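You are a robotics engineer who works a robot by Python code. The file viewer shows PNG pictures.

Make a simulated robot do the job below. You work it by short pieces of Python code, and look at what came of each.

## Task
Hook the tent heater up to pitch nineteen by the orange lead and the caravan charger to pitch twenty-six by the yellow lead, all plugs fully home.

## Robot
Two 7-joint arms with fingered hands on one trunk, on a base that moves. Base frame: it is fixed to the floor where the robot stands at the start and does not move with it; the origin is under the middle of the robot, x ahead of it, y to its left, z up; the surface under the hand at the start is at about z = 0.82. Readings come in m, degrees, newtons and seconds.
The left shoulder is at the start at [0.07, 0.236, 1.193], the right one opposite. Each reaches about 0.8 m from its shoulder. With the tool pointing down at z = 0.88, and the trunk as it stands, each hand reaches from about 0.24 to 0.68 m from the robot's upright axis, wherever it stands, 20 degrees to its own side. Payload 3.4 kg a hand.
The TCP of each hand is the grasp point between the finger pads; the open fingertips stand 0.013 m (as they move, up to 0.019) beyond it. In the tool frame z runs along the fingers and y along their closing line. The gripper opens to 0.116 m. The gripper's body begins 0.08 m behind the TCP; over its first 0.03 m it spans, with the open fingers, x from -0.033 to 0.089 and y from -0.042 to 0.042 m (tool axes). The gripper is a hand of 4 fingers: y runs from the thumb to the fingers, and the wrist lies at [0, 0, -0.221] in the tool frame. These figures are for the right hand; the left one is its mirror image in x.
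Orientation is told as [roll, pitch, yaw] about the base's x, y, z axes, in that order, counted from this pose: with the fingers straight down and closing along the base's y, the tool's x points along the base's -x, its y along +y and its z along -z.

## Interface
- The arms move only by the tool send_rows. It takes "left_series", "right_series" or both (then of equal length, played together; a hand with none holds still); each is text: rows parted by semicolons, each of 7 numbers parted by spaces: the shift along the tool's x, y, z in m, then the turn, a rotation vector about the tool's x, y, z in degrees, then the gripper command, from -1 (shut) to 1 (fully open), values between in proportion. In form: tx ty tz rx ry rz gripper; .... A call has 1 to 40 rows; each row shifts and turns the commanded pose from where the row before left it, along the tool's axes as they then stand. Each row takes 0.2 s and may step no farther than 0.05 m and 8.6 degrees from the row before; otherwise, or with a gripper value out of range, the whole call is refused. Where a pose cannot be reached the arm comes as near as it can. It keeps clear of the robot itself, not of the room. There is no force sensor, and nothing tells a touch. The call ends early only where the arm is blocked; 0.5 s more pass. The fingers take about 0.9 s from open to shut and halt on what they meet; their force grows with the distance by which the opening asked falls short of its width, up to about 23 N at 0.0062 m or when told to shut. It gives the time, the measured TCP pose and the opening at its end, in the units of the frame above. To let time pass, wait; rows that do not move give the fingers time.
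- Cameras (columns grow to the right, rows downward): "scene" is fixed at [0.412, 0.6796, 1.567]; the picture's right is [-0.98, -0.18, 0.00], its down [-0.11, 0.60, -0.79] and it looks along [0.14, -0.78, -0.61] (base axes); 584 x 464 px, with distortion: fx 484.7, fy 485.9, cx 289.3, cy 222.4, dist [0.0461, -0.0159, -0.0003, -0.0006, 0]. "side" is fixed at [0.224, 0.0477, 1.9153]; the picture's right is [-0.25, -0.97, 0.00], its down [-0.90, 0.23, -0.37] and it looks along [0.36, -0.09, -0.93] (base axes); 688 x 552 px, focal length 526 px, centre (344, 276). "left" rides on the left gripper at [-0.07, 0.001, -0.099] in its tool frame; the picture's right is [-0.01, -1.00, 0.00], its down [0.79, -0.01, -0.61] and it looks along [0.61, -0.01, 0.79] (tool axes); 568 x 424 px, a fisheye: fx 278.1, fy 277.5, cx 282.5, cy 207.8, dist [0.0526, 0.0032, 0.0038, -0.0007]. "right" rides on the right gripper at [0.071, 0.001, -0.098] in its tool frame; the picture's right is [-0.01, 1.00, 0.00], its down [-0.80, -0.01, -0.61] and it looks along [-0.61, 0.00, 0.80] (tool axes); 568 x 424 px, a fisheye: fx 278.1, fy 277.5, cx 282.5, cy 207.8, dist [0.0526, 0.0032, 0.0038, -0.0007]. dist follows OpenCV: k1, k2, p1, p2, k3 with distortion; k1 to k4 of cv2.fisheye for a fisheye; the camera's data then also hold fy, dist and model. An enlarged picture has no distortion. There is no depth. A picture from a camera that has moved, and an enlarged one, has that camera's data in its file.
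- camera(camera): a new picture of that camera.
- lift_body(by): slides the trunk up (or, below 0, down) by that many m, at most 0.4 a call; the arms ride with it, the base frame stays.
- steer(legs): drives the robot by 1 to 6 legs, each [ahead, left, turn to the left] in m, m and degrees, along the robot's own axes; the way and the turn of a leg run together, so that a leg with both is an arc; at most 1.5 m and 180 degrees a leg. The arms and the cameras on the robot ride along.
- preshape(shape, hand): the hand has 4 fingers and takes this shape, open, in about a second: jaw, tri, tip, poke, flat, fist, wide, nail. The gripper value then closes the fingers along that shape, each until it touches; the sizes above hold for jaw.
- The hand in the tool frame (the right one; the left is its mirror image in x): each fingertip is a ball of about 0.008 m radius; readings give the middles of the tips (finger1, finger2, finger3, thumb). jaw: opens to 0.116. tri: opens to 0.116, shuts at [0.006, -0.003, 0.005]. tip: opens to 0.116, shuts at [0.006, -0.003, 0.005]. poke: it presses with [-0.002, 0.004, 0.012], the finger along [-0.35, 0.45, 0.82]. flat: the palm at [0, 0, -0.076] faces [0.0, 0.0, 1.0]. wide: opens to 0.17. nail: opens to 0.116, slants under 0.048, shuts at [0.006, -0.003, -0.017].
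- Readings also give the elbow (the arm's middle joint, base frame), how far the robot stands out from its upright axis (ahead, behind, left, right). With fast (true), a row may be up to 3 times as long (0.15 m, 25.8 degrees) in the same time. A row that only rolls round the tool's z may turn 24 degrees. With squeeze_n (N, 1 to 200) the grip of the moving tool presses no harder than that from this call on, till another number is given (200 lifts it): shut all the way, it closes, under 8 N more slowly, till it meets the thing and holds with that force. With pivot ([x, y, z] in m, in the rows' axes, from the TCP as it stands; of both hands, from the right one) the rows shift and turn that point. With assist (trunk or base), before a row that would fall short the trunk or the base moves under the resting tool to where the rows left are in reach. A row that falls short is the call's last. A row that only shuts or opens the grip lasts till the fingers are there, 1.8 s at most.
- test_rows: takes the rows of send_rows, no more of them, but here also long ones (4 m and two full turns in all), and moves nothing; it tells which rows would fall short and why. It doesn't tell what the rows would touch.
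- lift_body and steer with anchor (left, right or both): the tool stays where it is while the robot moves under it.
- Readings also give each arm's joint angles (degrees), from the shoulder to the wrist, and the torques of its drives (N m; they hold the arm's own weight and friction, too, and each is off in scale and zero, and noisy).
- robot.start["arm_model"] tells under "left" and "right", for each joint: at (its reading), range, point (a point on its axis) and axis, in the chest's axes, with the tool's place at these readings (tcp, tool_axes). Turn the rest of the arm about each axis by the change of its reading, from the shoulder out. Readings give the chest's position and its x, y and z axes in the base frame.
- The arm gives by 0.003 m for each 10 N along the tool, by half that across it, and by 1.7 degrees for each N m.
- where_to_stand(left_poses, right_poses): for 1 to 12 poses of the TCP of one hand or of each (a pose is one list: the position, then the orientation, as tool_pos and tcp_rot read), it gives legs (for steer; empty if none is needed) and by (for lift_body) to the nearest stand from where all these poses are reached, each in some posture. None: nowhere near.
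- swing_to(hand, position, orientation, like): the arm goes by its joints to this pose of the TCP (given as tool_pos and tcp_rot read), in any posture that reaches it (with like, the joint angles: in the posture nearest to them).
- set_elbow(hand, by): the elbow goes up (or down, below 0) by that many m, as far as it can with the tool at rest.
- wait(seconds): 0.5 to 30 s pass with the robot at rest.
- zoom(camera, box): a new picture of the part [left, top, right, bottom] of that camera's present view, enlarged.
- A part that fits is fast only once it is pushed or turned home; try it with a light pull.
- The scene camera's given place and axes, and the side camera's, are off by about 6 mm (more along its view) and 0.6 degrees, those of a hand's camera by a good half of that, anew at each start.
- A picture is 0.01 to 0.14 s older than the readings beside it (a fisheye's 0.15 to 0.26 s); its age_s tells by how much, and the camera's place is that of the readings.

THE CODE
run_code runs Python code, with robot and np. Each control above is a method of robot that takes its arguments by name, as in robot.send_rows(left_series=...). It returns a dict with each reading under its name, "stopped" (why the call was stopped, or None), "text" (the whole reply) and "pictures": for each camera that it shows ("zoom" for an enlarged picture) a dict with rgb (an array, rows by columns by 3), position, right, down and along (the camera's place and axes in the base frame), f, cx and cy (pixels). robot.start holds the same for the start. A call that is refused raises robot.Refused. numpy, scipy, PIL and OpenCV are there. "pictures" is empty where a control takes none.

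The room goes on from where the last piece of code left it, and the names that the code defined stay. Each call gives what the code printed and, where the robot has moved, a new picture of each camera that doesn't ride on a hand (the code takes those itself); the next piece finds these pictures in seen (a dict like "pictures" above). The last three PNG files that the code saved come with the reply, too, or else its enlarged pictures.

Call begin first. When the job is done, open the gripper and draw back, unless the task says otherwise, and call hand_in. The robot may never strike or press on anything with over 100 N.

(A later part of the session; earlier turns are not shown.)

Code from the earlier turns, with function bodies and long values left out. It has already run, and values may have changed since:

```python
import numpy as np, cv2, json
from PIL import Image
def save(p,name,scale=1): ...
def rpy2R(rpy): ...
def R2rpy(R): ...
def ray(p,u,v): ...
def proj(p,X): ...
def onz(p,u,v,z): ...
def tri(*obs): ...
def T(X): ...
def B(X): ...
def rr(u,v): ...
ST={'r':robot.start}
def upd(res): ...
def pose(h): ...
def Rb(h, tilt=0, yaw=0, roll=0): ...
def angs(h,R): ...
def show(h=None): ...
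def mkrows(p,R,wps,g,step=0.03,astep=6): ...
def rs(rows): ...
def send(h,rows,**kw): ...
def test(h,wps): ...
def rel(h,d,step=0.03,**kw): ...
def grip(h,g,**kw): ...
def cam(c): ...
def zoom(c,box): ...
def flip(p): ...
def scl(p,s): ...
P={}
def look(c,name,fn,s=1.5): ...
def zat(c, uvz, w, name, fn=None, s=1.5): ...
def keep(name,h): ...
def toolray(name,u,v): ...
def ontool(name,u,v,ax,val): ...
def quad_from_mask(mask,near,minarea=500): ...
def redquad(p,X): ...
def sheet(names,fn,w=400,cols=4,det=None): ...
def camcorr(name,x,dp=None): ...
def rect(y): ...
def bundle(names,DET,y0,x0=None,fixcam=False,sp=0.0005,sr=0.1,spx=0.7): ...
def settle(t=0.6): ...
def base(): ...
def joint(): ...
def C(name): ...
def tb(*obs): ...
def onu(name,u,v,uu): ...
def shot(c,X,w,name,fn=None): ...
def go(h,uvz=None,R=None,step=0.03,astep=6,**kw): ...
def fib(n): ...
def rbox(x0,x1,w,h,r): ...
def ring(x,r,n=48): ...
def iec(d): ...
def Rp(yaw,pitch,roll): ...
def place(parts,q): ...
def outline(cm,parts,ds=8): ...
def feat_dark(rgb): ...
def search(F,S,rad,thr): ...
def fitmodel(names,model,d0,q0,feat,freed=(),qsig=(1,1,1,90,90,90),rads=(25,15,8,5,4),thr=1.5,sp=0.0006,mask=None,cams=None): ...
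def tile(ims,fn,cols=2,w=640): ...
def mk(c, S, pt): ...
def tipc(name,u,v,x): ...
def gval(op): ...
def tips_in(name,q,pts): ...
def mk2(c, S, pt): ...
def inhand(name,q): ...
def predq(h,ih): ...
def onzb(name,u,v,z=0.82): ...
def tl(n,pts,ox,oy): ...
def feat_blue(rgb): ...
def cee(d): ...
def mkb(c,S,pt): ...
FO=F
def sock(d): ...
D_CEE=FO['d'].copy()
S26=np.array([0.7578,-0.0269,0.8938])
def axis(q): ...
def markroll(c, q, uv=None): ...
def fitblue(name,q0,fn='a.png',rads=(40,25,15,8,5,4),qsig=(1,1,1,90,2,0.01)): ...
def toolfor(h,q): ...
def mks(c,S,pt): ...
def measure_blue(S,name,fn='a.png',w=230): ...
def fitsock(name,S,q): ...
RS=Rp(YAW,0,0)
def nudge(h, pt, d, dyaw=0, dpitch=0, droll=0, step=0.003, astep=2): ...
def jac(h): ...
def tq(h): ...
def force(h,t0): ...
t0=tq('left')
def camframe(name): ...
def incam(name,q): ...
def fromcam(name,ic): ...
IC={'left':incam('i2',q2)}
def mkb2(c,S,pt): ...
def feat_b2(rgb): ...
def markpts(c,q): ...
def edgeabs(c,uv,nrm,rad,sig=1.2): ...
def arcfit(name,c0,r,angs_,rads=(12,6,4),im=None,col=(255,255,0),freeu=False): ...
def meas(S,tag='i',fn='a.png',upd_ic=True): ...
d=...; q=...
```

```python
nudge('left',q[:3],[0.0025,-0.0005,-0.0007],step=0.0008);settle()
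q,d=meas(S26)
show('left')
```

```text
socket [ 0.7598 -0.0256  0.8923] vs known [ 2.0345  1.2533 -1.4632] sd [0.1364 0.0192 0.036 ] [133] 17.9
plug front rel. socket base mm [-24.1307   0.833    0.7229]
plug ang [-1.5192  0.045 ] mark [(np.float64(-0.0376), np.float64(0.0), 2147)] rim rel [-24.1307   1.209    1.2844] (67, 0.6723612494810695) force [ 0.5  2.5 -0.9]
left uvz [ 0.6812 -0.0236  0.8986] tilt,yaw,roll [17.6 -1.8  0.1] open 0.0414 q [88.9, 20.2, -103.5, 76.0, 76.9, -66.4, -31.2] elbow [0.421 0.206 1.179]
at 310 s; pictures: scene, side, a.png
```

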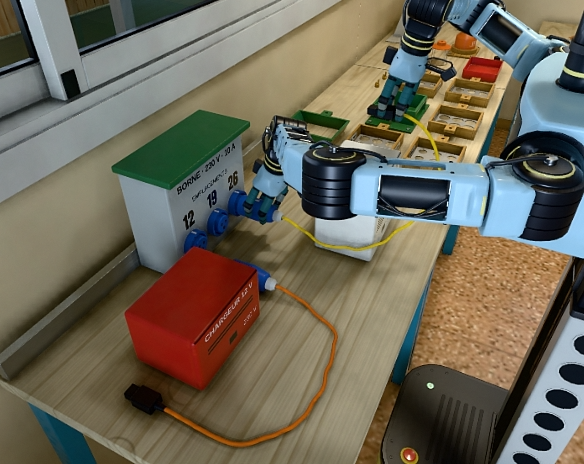

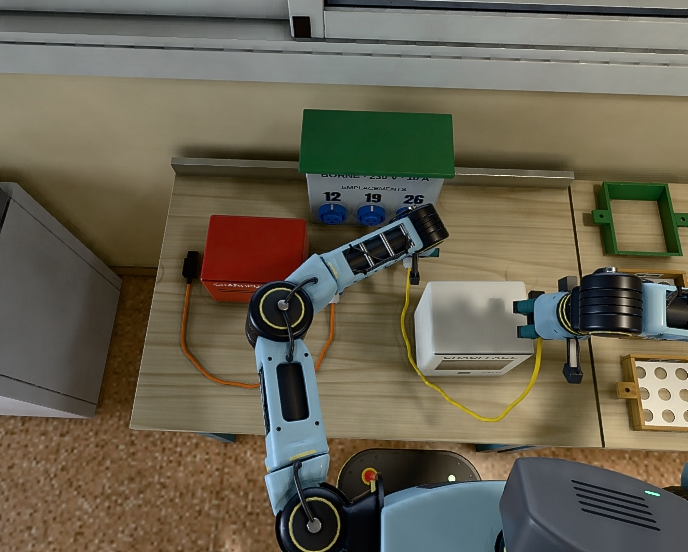

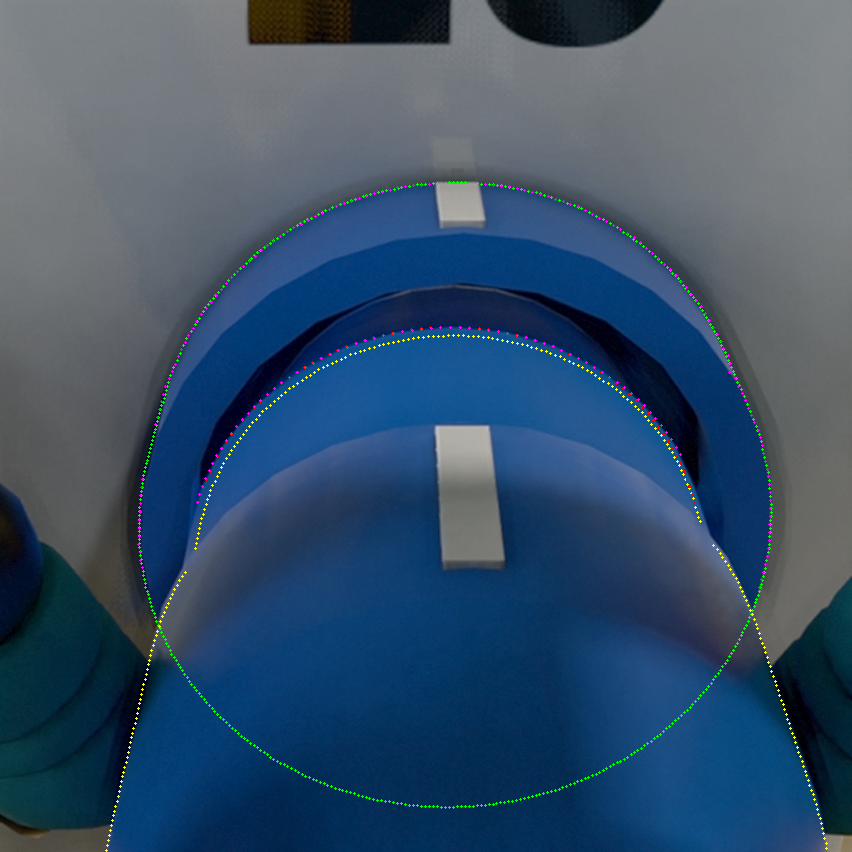

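```python
nudge('left',q[:3],[0.0015,-0.0009,-0.0010],step=0.0006);settle()
q,d=meas(S26)
show('left')
```

```text
socket [ 0.7597 -0.0256  0.8938] vs known [ 1.9338  1.3025 -0.0447] sd [0.1243 0.0169 0.0331] [145] 20.3
plug front rel. socket base mm [-23.6704   0.0376  -0.1503]
plug ang [-1.3961  0.2745] mark [(np.float64(-0.0379), np.float64(-0.1), 2195)] rim rel [-23.6705   0.3082   0.6075] (68, 0.7610634198870895) force [ 1.6  1.2 -0.7]
left uvz [ 0.6807 -0.0252  0.8986] tilt,yaw,roll [17.6 -1.7  0. ] open 0.0414 q [88.8, 19.9, -103.6, 75.6, 76.8, -66.3, -31.1] elbow [0.419 0.205 1.185]
at 312 s; pictures: scene, side, a.png
```

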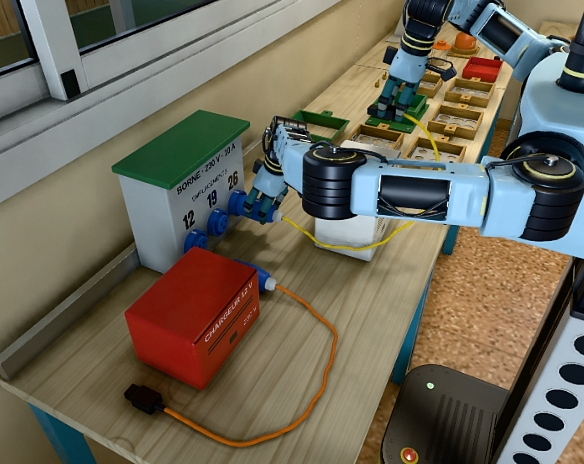

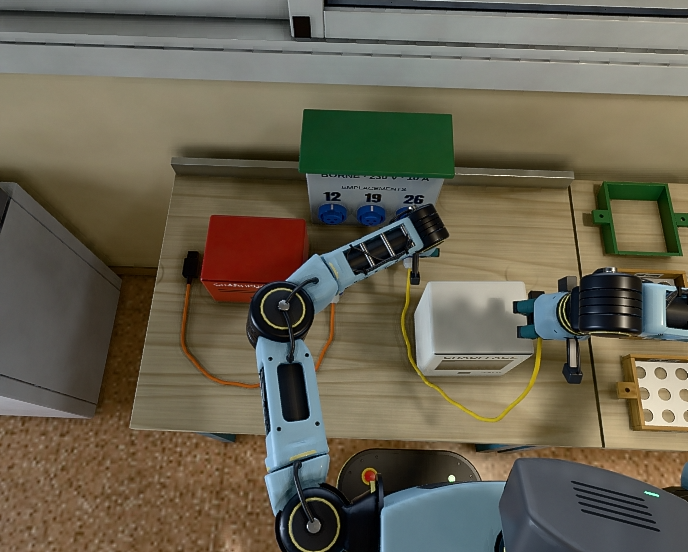

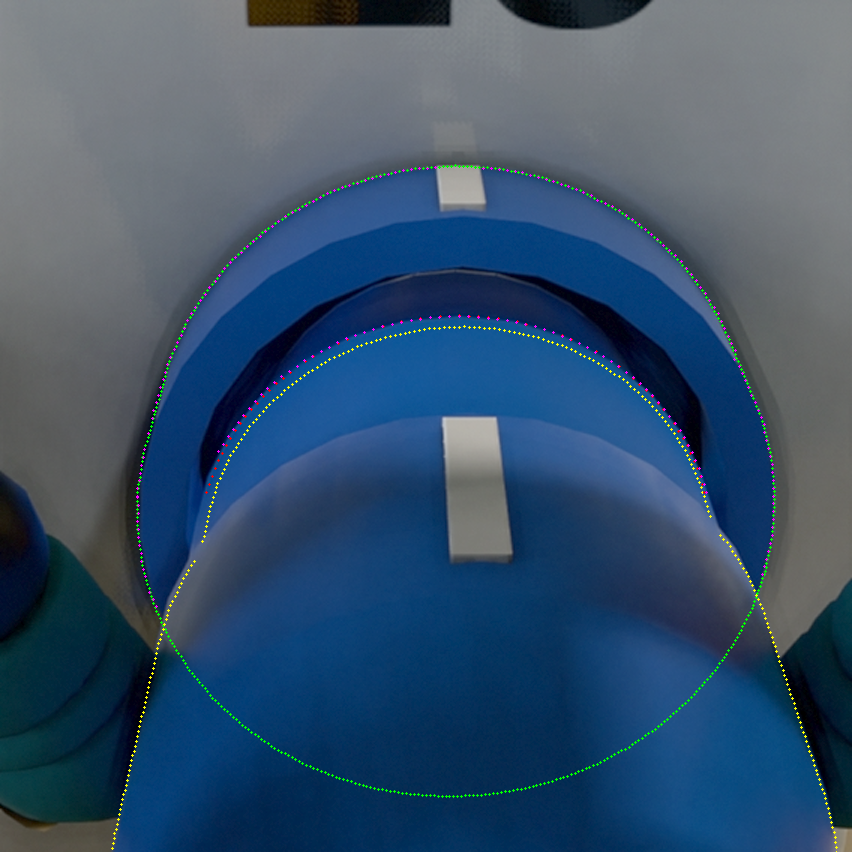

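```python
nudge('left',q[:3],[0.003,0,-0.0002],step=0.001);settle()
q,d=meas(S26,upd_ic=False)
show('left')
```

```text
socket [ 0.7595 -0.0265  0.8935] vs known [ 1.6617  0.4296 -0.2678] sd [0.1222 0.0164 0.0323] [144] 19.0
plug front rel. socket base mm [-18.2166  -0.3874   0.0472]
plug ang [-1.2509  0.6743] mark [(np.float64(-0.0372), np.float64(0.0), 2177)] rim rel [-18.2166  -0.3312   0.9805] (55, 0.5666047828873697) force [-0.2  1.2 -2.8]
left uvz [ 0.6856 -0.025   0.8973] tilt,yaw,roll [17.7 -1.6  0. ] open 0.0414 q [88.5, 19.2, -103.3, 73.9, 77.0, -66.2, -31.9] elbow [0.419 0.201 1.18 ]
at 314 s; pictures: scene, side, a.png
```

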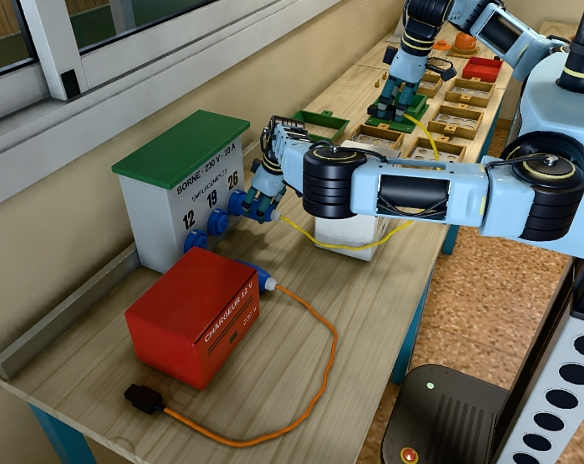

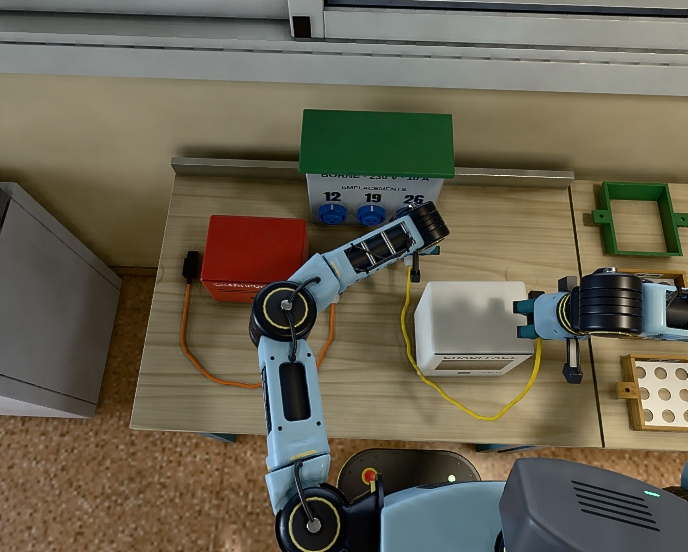

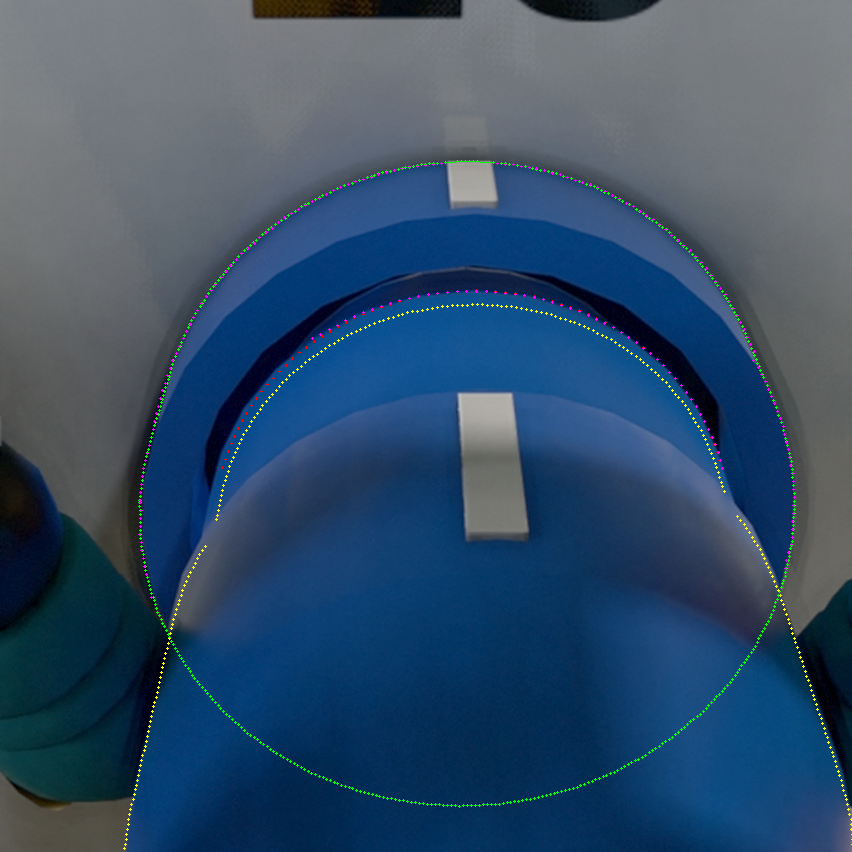

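```python
def depth(S,tag='i'):
    shot('left',S+[-0.02,0,0.01],150,tag+'s');q=fromcam(tag+'s',IC['left'])
    s,d,im=fitsock(tag+'s',S,q);return q,d,im
for k in range(6):
    nudge('left',q[:3],[0.004,0.0001,0.0001],step=0.002);settle()
    q,d,im=depth(S26);f=force('left',t0);print('force',f.round(1),T(pose('left')[0]))
    if f[0]>12: break
Image.fromarray(im).save('a.png');zat('scene',[0.73,-0.027,0.9],98,'t','c.png')
```

```text
socket [ 0.7595 -0.0253  0.8932] vs known [ 1.6995  1.6231 -0.5734] sd [0.1628 0.0221 0.0436] [118] 15.8
plug front rel. socket base mm [-15.4811  -0.3601  -0.0103]
force [ 0.1  1.7 -3.1] [ 0.6882 -0.0241  0.8985]
socket [ 0.76   -0.0273  0.8931] vs known [ 2.2119 -0.3831 -0.7185] sd [0.1735 0.0236 0.0471] [117] 18.6
plug front rel. socket base mm [-9.8496 -0.2637  0.1503]
force [ 0.6  1.6 -4.1] [ 0.6944 -0.0251  0.8991]
socket [ 0.759  -0.0266  0.8929] vs known [ 1.2033  0.3437 -0.9206] sd [0.1761 0.0239 0.0486] [116] 17.9
plug front rel. socket base mm [-7.6366 -0.64    0.2238]
force [ 0.9 -1.8 -4.2] [ 0.6964 -0.0257  0.8993]
socket [ 0.7594 -0.0261  0.8927] vs known [ 1.5718  0.7574 -1.1496] sd [0.2046 0.0246 0.0566] [111] 17.0
plug front rel. socket base mm [-3.5775 -0.3255  0.1525]
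force [ 3.7  0.6 -5.4] [ 0.7005 -0.0257  0.8981]
socket [ 0.7591 -0.0259  0.8927] vs known [ 1.312   0.9791 -1.0684] sd [0.2195 0.0264 0.0633] [110] 17.6
plug front rel. socket base mm [-3.3623 -0.4968  0.5214]
force [13.7 -0.2 -6.4] [ 0.7007 -0.0252  0.8989]
at 323 s; pictures: scene, side, a.png, c.png
```

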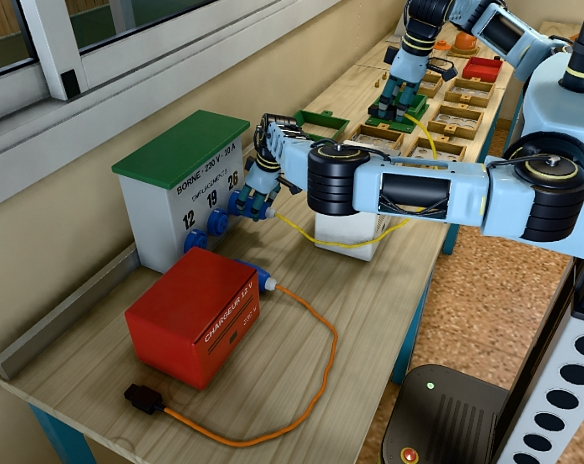

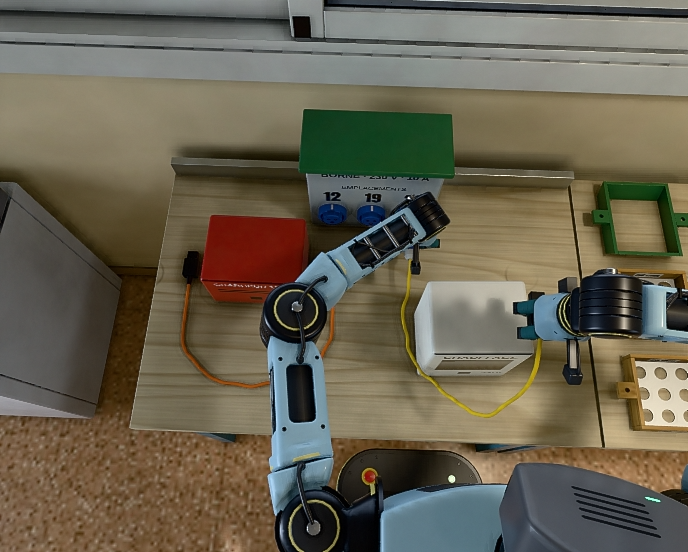

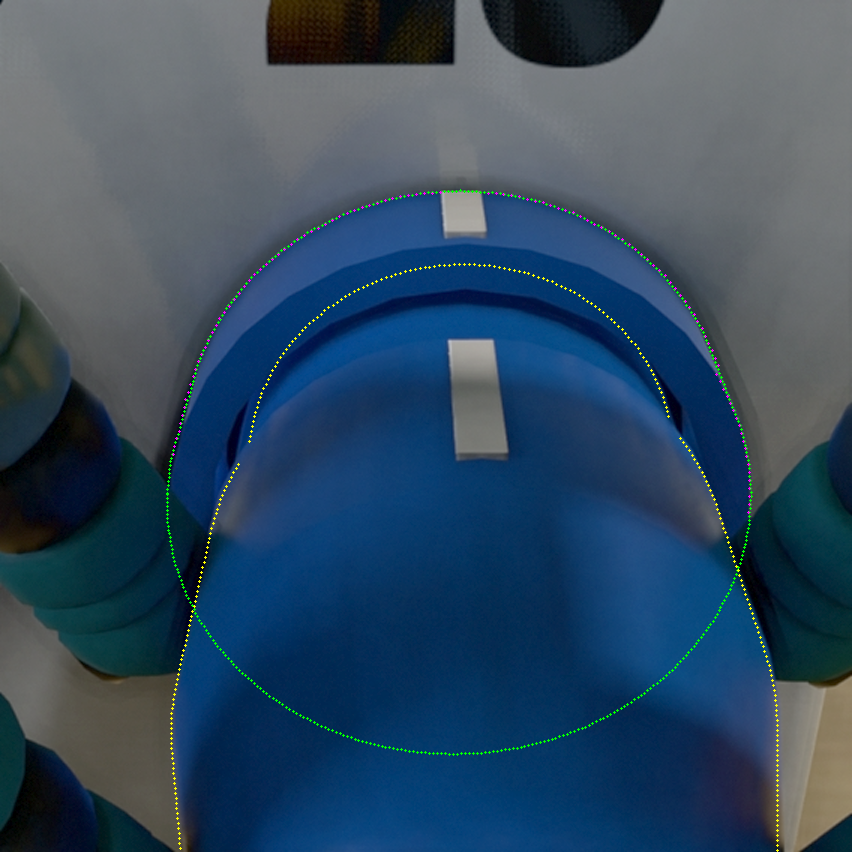

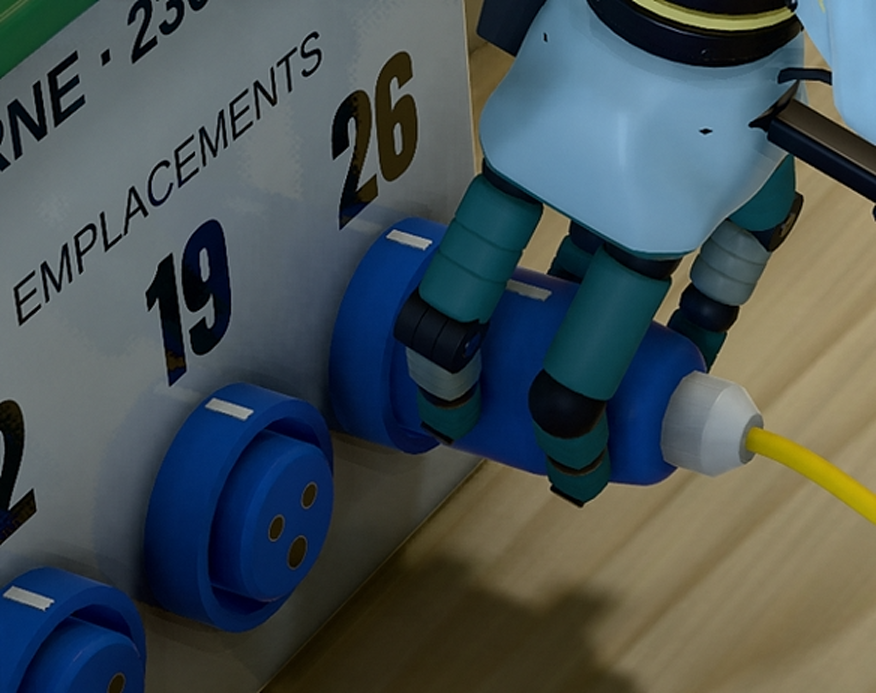

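```python
def markcen(name,q):
    c=C(name);u0=markpts(c,q).mean(0)
    im=cv2.GaussianBlur(c['rgb'].astype(np.float32),(0,0),1)
    m=((im[...,0]>0.7*im[...,2])&(im.min(2)>50)).astype(np.uint8)
    n,lab,st,cen=cv2.connectedComponentsWithStats(m)
    i=min([i for i in range(1,n) if 800<st[i,4]<15000],key=lambda i:np.linalg.norm(cen[i]-u0))
    return cen[i]-u0,st[i,:4]
print(markcen('is',q))
for k in range(3):
    nudge('left',q[:3],[0.0025,0,0.0002],step=0.0013);settle()
    q,d,im=depth(S26);f=force('left',t0);print('force',f.round(1),T(pose('left')[0]),'mark px',markcen('is',q),ST['r']['left_fingertips'])
    if f[0]>28: break
Image.fromarray(im).save('a.png');zat('scene',[0.73,-0.027,0.9],98,'t','c.png')
```

```text
(array([0.6258, 2.1788]), array([449, 340,  59, 117], dtype=int32))
socket [ 0.7588 -0.0259  0.8928] vs known [ 0.9921  0.9539 -1.0446] sd [0.2518 0.0263 0.0726] [111] 18.7
plug front rel. socket base mm [-2.8454 -0.4824  0.3864]
force [19.5 -0.5 -5.5] [ 0.7009 -0.0252  0.899 ] mark px (array([0.5689, 4.3922]), array([448, 341,  60, 117], dtype=int32)) [[-0.0191, 0.027, 0.0036], [0.0186, 0.0314, 0.0036], [0.0185, -0.0304, 0.003], [-0.0199, -0.0252, 0.004]]
socket [ 0.7586 -0.0261  0.8932] vs known [ 0.7882  0.7706 -0.5611] sd [0.2097 0.0254 0.0612] [113] 18.5
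plug front rel. socket base mm [-3.1    -0.5778  0.521 ]
force [25.1 -0.7 -3.2] [ 0.7012 -0.0253  0.8991] mark px (array([0.1632, 6.412 ]), array([448, 342,  60, 119], dtype=int32)) [[-0.0191, 0.027, 0.0036], [0.0186, 0.0314, 0.0036], [0.0185, -0.0304, 0.003], [-0.0199, -0.0252, 0.004]]
socket [ 0.758  -0.0261  0.8934] vs known [ 0.1977  0.7666 -0.3903] sd [0.2496 0.0244 0.0727] [111] 19.0
plug front rel. socket base mm [-2.3676 -0.5995  0.3032]
force [28.2 -1.3 -1.6] [ 0.701  -0.0267  0.8981] mark px (array([-0.5624,  6.6998]), array([447, 337,  60, 120], dtype=int32)) [[-0.0191, 0.027, 0.0036], [0.0186, 0.0314, 0.0036], [0.0185, -0.0304, 0.003], [-0.0199, -0.0252, 0.004]]
at 327 s; pictures: scene, side, a.png, c.png
```

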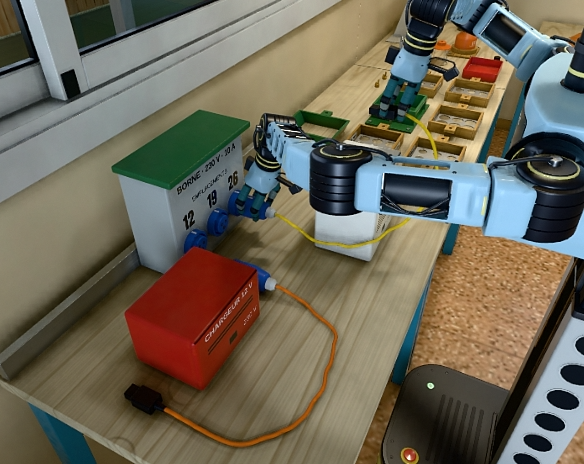

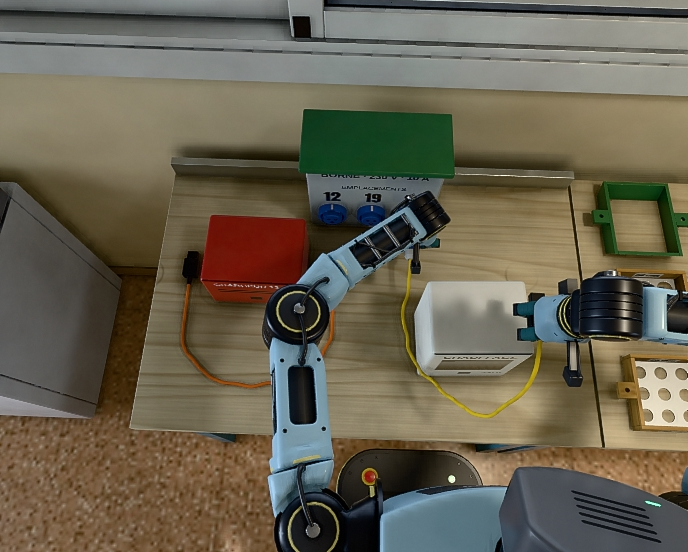

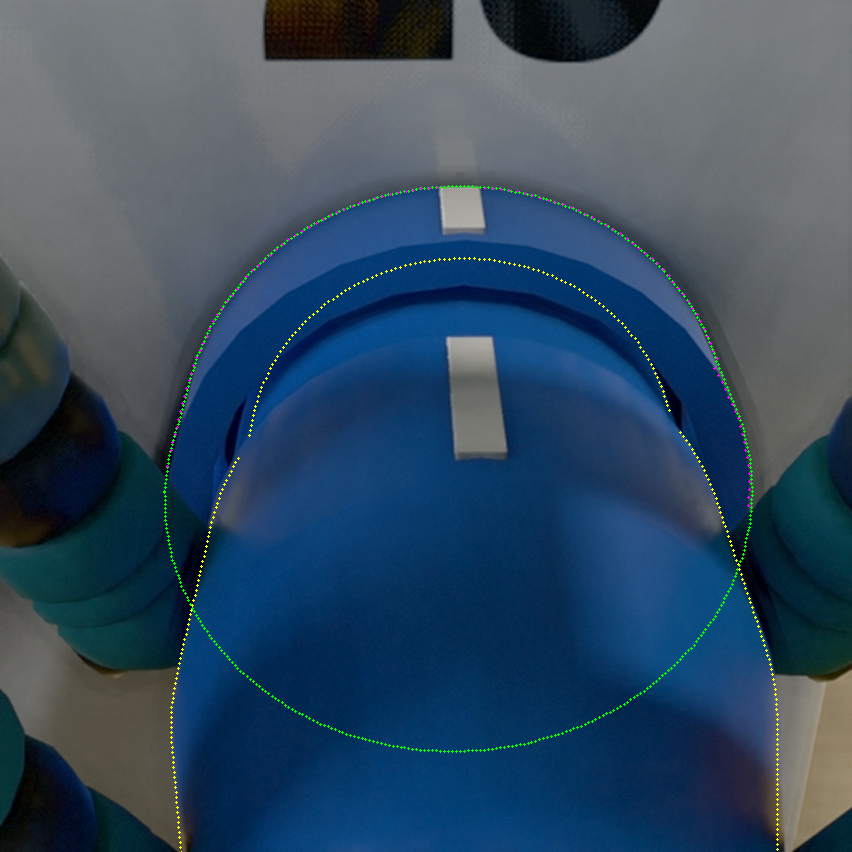

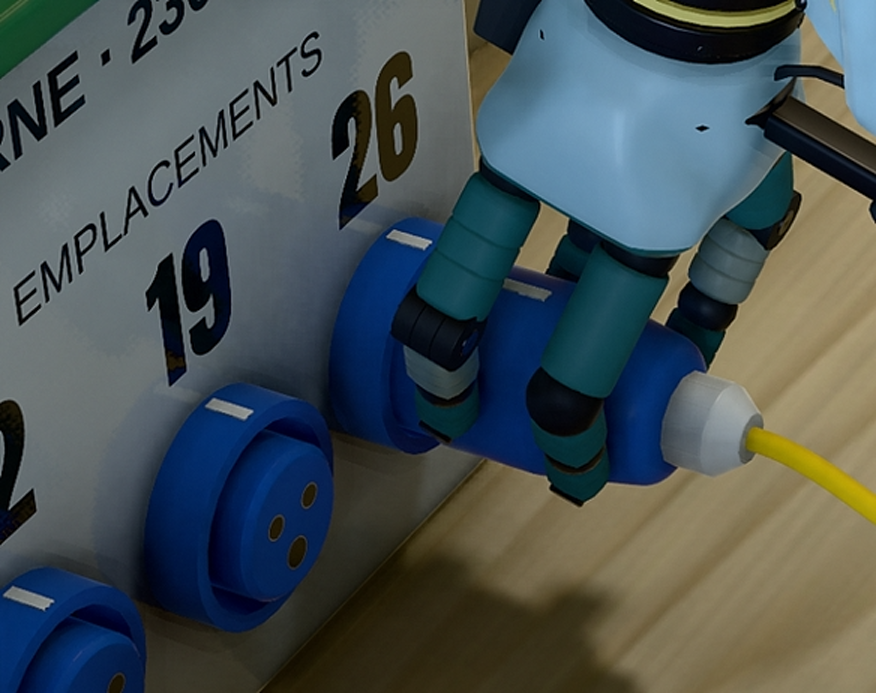

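```python
ref=zat('scene',[0.70,-0.027,0.9],98,'ref')['rgb']
def shift(a,b,box):
    x0,y0,x1,y1=box;t=a[y0:y1,x0:x1];m=cv2.matchTemplate(b,t,cv2.TM_CCOEFF_NORMED);_,mx,_,l=cv2.minMaxLoc(m);return l[0]-x0,l[1]-y0,round(mx,2)
gu,gv=proj(P['ref'],B([0.652,-0.025,0.894]))[0].astype(int);print(gu,gv);box=(gu-70,gv-60,gu+30,gv+60)
for st in [-0.005,-0.005,-0.002,-0.002,-0.0015,-0.0015]:
    nudge('left',q[:3],[st,0,0],step=0.002);settle()
    f=force('left',t0);b=zat('scene',[0.70,-0.027,0.9],98,'t')['rgb'];sh=shift(ref,b,box)
    print(st,'force',f.round(1),T(pose('left')[0]),'gland px',sh)
    if f[0]<-5 or abs(sh[0])>5: break
im=b.copy();cv2.rectangle(im,box[:2],box[2:],(0,255,0),1);Image.fromarray(im).save('c.png')
```

```text
600 422
-0.005 force [22.5 -2.  -3.1] [ 0.7008 -0.0267  0.8981] gland px (np.int64(0), np.int64(0), 1.0)
-0.005 force [ 7.5 -1.4 -4.5] [ 0.7003 -0.0257  0.8987] gland px (np.int64(0), np.int64(0), 1.0)
-0.002 force [ 2.5  0.6 -5.1] [ 0.7001 -0.0257  0.8987] gland px (np.int64(0), np.int64(0), 1.0)
-0.002 force [-1.3  1.9 -4.9] [ 0.7    -0.0256  0.8987] gland px (np.int64(0), np.int64(0), 1.0)
-0.0015 force [-4.1  1.6 -5.3] [ 0.6999 -0.0256  0.8987] gland px (np.int64(0), np.int64(0), 1.0)
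-0.0015 force [-7.9  1.7 -5.8] [ 0.6997 -0.0254  0.8999] gland px (np.int64(0), np.int64(0), 1.0)
at 334 s; pictures: scene, side, c.png
```

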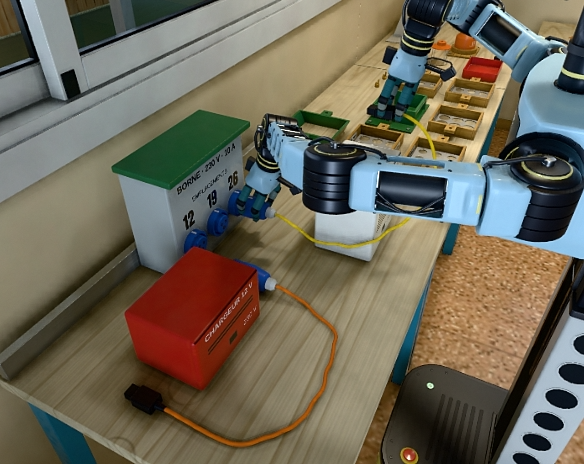

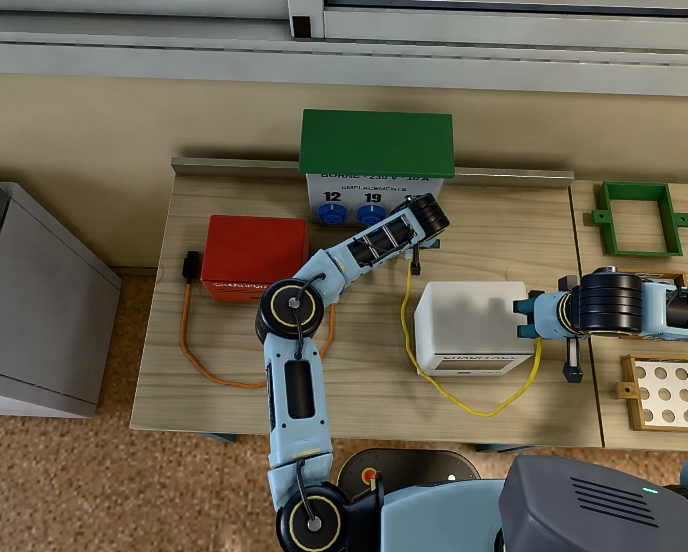

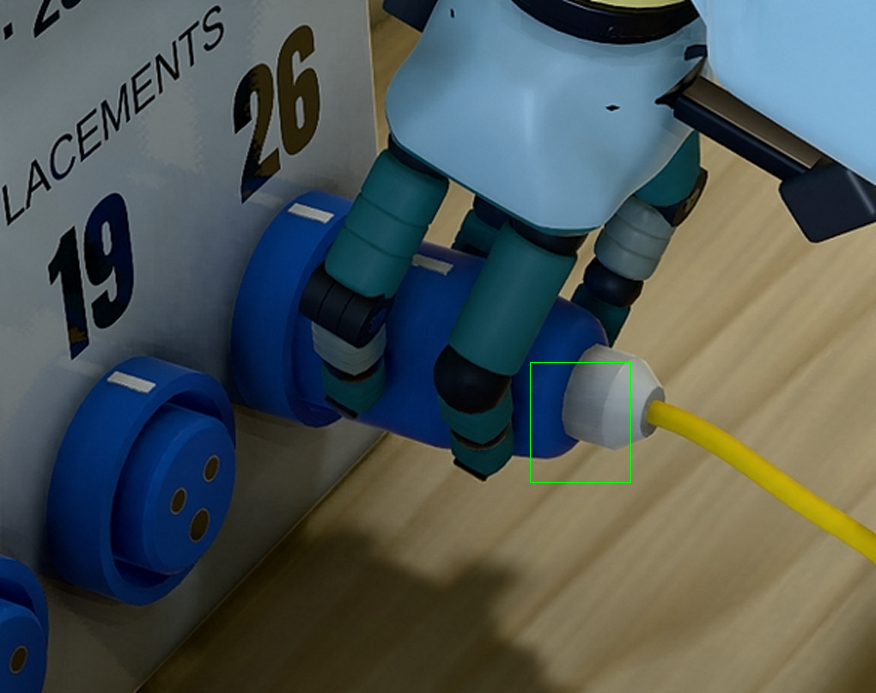

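```python
nudge('left',q[:3],[0.004,0,0.0008],step=0.002);settle();print(force('left',t0).round(1))
grip('left',gval(0.066));settle()
rel('left',[-0.015,0.002,0.05],step=0.01);rel('left',[-0.03,0.04,0.03]);settle();show()
b=zat('scene',[0.70,-0.027,0.9],98,'t','c.png')['rgb'];print(shift(ref,b,box))
look('left','t','a.png')
```

```text
[-2.4  0.6 -2.2]
left uvz [0.6556 0.0167 0.9786] tilt,yaw,roll [17.3 -1.5  0.1] open 0.0669 q [96.1, 31.8, -99.8, 90.1, 80.1, -74.0, -31.0] elbow [0.4   0.258 1.221]
right uvz [ 0.4501 -0.1984  1.1193] tilt,yaw,roll [11.1 -0.2  0.1] open 0.0138 q [105.5, 41.3, -77.1, 126.0, 102.1, -100.6, -3.5] elbow [ 0.371 -0.494  1.268]
(np.int64(0), np.int64(0), 0.97)
at 341 s; pictures: scene, side, c.png, a.png
```

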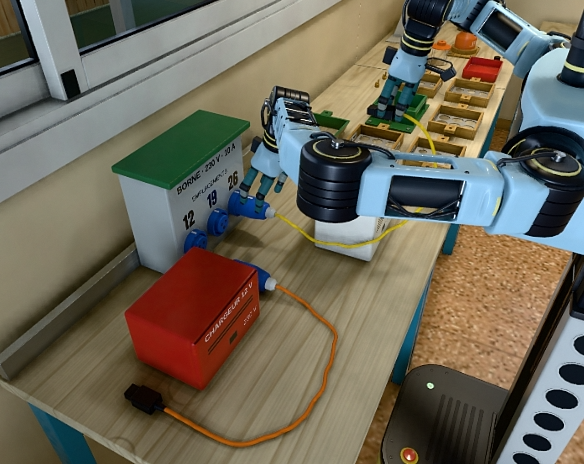

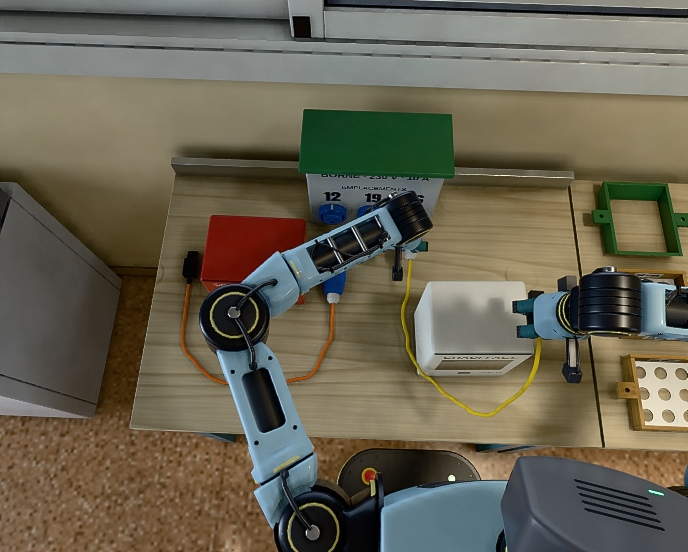

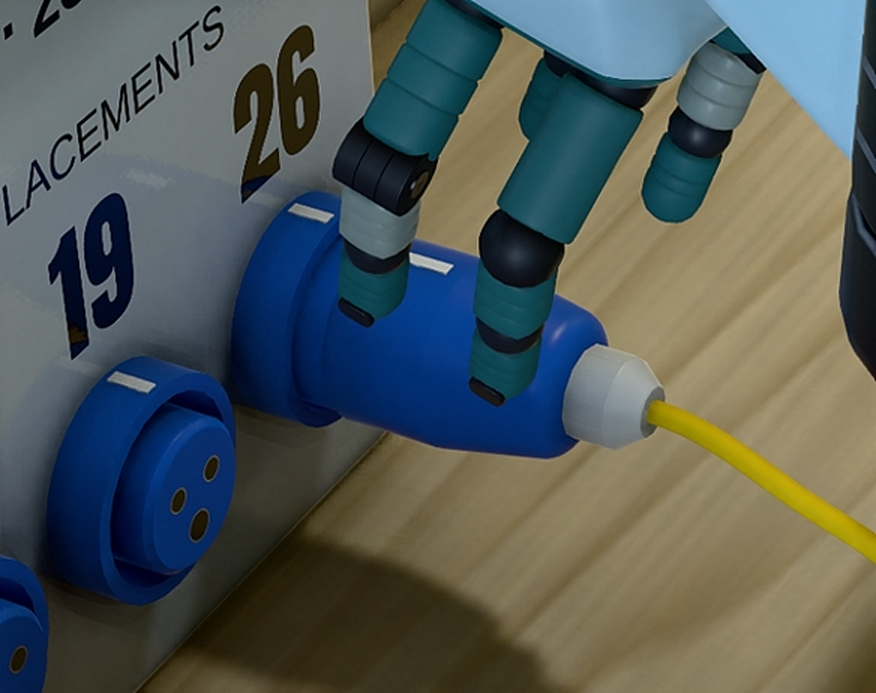

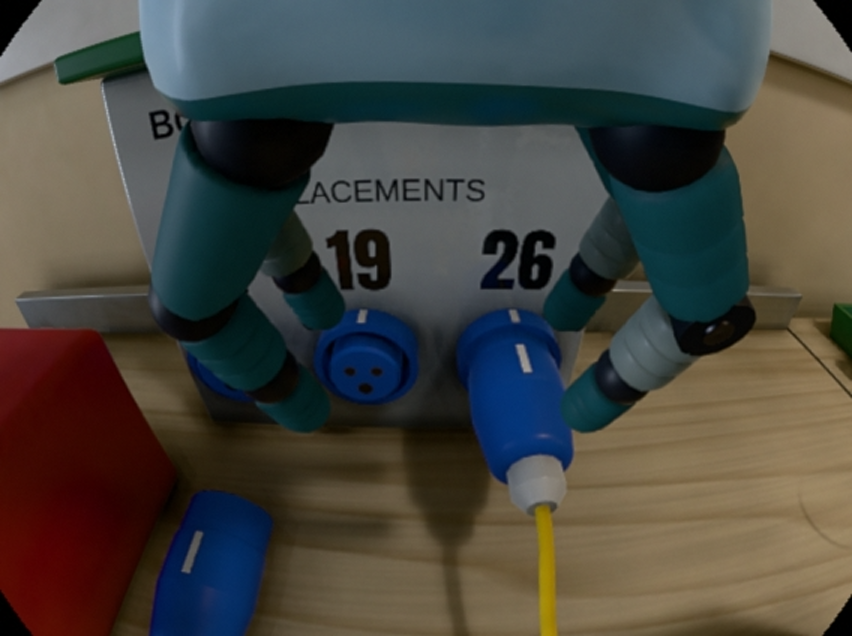

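```python
keep('t','left')
print('knuckles',tipc('t',756,318,-0.019),tipc('t',148,300,-0.019))
grip('left',gval(0.098))
go('left',[0.612,0.112,0.975],Rb('left',18,-1,0));go('left',[0.612,0.116,0.92],Rb('left',18,-1,0),step=0.015);settle()
look('left','L6','a.png');keep('L6','left')
shot('left',[0.625,0.135,0.846],260,'ob1')
QO=fitblue('ob1',FO['q'],fn='b.png',rads=(25,15,8,5,4));show('left')
```

```text
knuckles [-0.019  0.072 -0.036] [-0.019  -0.0678 -0.0409]
[ 0.6689  0.1359  0.8442 -0.6286 -0.6767  0.    ] sd [0.0001 0.0001 0.0002 0.0985 0.3858] cost 12.5 [116] mark [(np.float64(-0.0418), np.float64(-0.1), 922)]
left uvz [0.6131 0.1153 0.9174] tilt,yaw,roll [18.1 -1.2 -0.1] open 0.099 q [89.5, 52.4, -102.0, 105.6, 70.9, -67.6, -33.1] elbow [0.343 0.337 1.196]
at 347 s; pictures: scene, side, a.png, b.png
```

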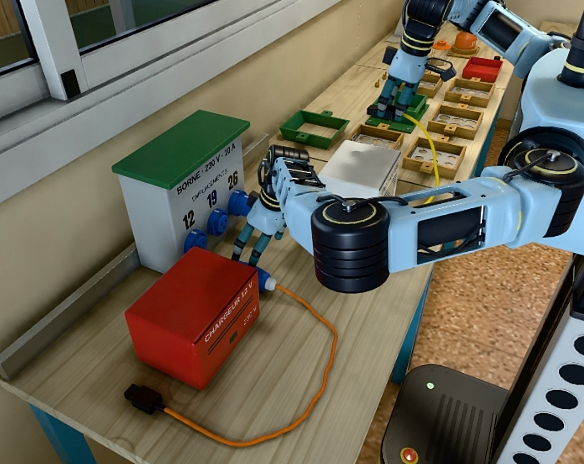

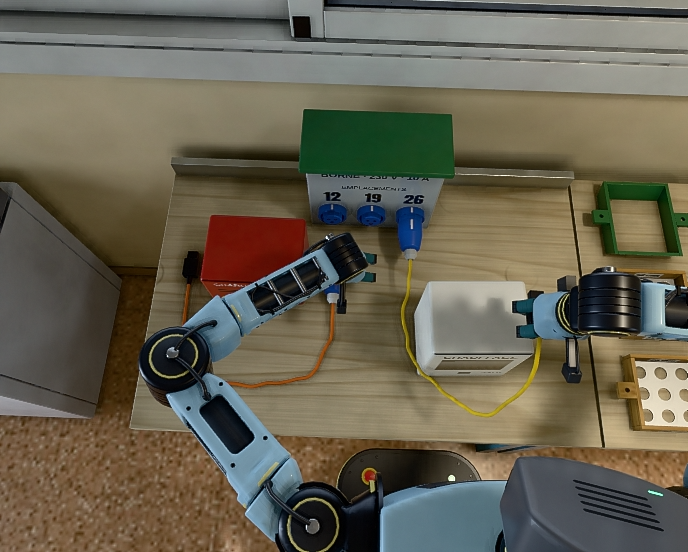

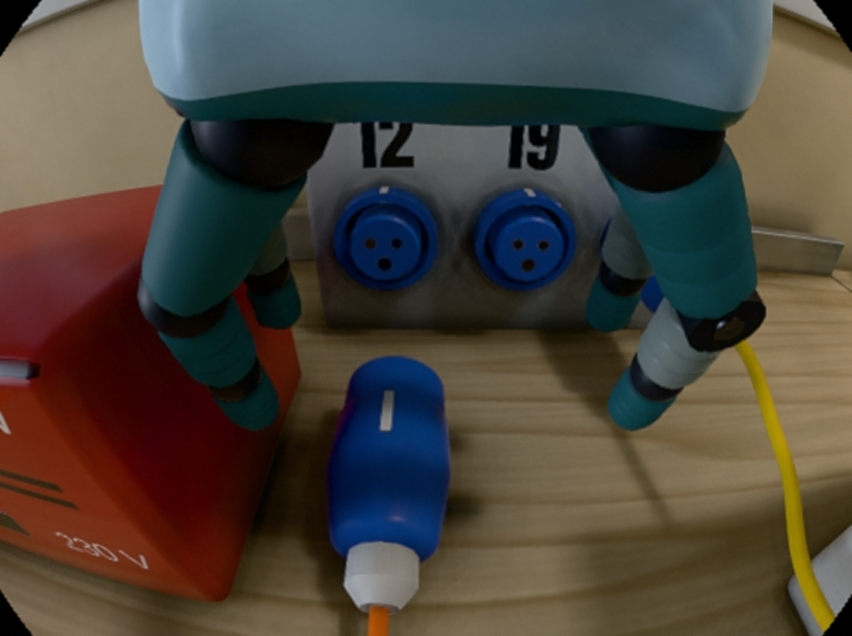

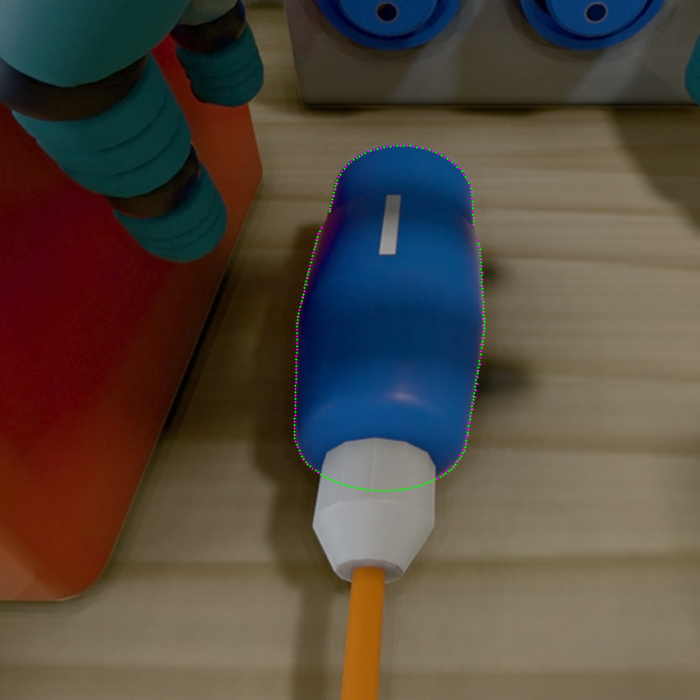

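```python
print(onzb('L6',226,600,0.821),onzb('L6',300,378,0.821))
t0=tq('left')
go('left',[0.6135,0.1185,0.851],Rb('left',18,-0.8,0),step=0.008);settle();show('left');print(force('left',t0).round(1))
look('left','t','a.png')
for op in (0.085,0.072,0.060):
    grip('left',gval(op),squeeze_n=7)
settle();look('left','t','b.png');print(ST['r']['left_fingertips'])
```

```text
[0.5658 0.2025 0.821 ] [0.7057 0.1988 0.821 ]
left uvz [0.6126 0.1172 0.8537] tilt,yaw,roll [17.8 -0.6  0.3] open 0.099 q [84.1, 50.2, -104.7, 101.8, 65.9, -62.2, -31.1] elbow [0.348 0.33  1.163]
[-0.6  0.3  0.8]
[[-0.0191, 0.0382, 0.0042], [0.0187, 0.0382, 0.0049], [0.0188, -0.0376, 0.0052], [-0.0194, -0.0377, 0.0045]]
at 354 s; pictures: scene, side, a.png, b.png
```

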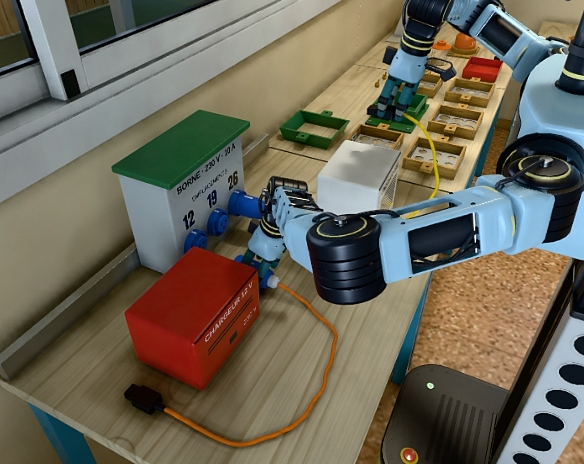

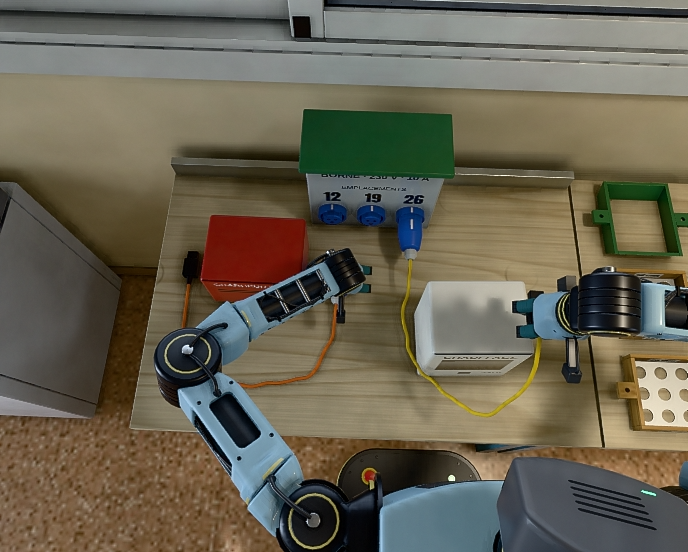

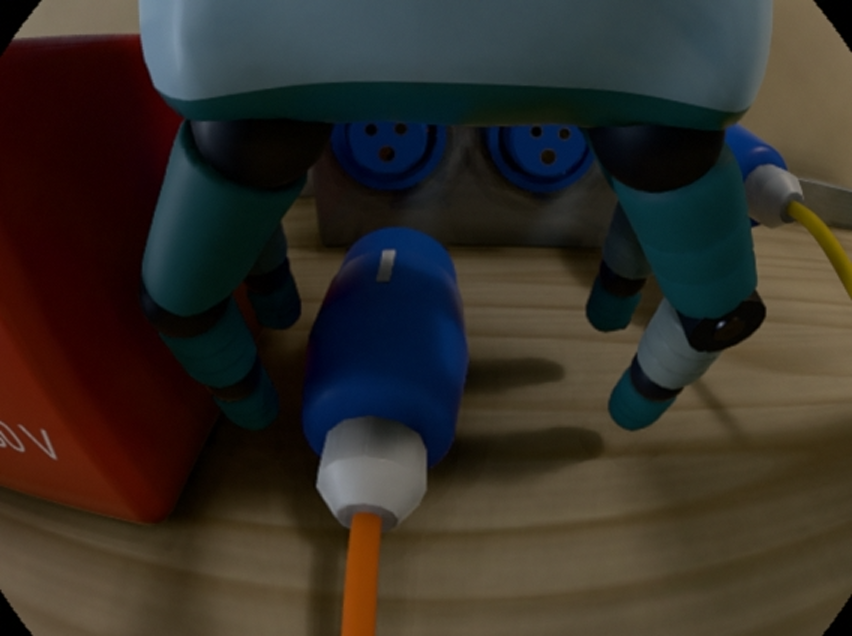

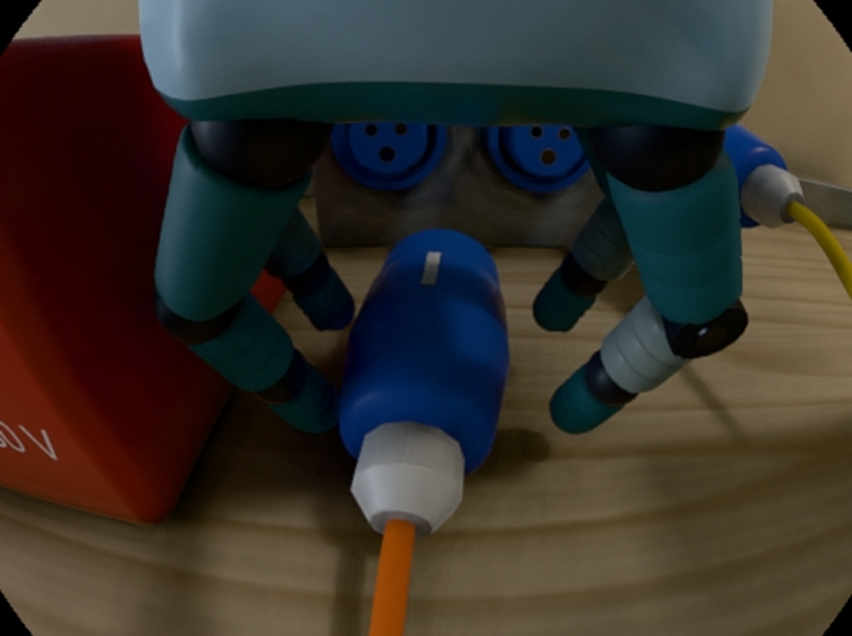

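```python
shot('left',[0.625,0.12,0.846],260,'ob2')
QO=fitblue('ob2',[0.668,0.120,0.845,-6,0,0],fn=None,rads=(40,25,15,8,5,4))
g=QO[:3]-0.056*axis(QO);print(g)
go('left',[g[0],min(g[1],0.123),0.8505],Rb('left',18,QO[3]*0.7,0),step=0.004,astep=2);settle();show('left')
grip('left',-1,squeeze_n=7);grip('left',-1,squeeze_n=200);settle();print(ST['r']['left_fingertips'])
rel('left',[0,-0.01,0.02],step=0.006);rel('left',[0,-0.03,0.025],step=0.01);settle()
tp=T(pose('left')[0]);shot('left',tp+[0.01,0,0],260,'ob3','b.png')
QO=fitblue('ob3',np.r_[tp+0.056*axis(QO*[1,1,1,.7,0,0])+[0,0,-0.005],QO[3]*.7,0,0],qsig=(1,1,1,90,5,0.01));show('left')
```

```text
[ 0.6669  0.1185  0.8455 -6.1915  1.2881 -0.    ] sd [0.0001 0.0001 0.0001 0.0669 0.1684] cost 19.9 [129] mark [(np.float64(-0.0317), np.float64(0.0), 858), (np.float64(-0.041), np.float64(60.3), 1467), (np.float64(-0.0275), np.float64(-47.8), 158)]
[0.6113 0.1245 0.8443]
left uvz [0.6118 0.1219 0.8515] tilt,yaw,roll [17.7 -4.6 -0.2] open 0.0603 q [83.6, 52.0, -104.9, 102.1, 66.5, -59.8, -36.3] elbow [0.344 0.336 1.163]
[[-0.0191, 0.0265, 0.005], [0.0191, 0.0308, 0.0053], [0.0195, -0.0303, 0.0034], [-0.0196, -0.0265, 0.0046]]
[ 0.6672  0.0782  0.8909 -5.4039  2.305  -0.    ] sd [0.0002 0.0001 0.0001 0.0908 0.286 ] cost 16.1 [73] mark [(np.float64(-0.0365), np.float64(0.0), 1560)]
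left uvz [0.6112 0.0839 0.8941] tilt,yaw,roll [17.7 -4.6 -0.2] open 0.0404 q [87.7, 48.1, -102.6, 104.8, 69.2, -66.2, -32.2] elbow [0.357 0.322 1.182]
at 361 s; pictures: scene, side, b.png, a.png
```

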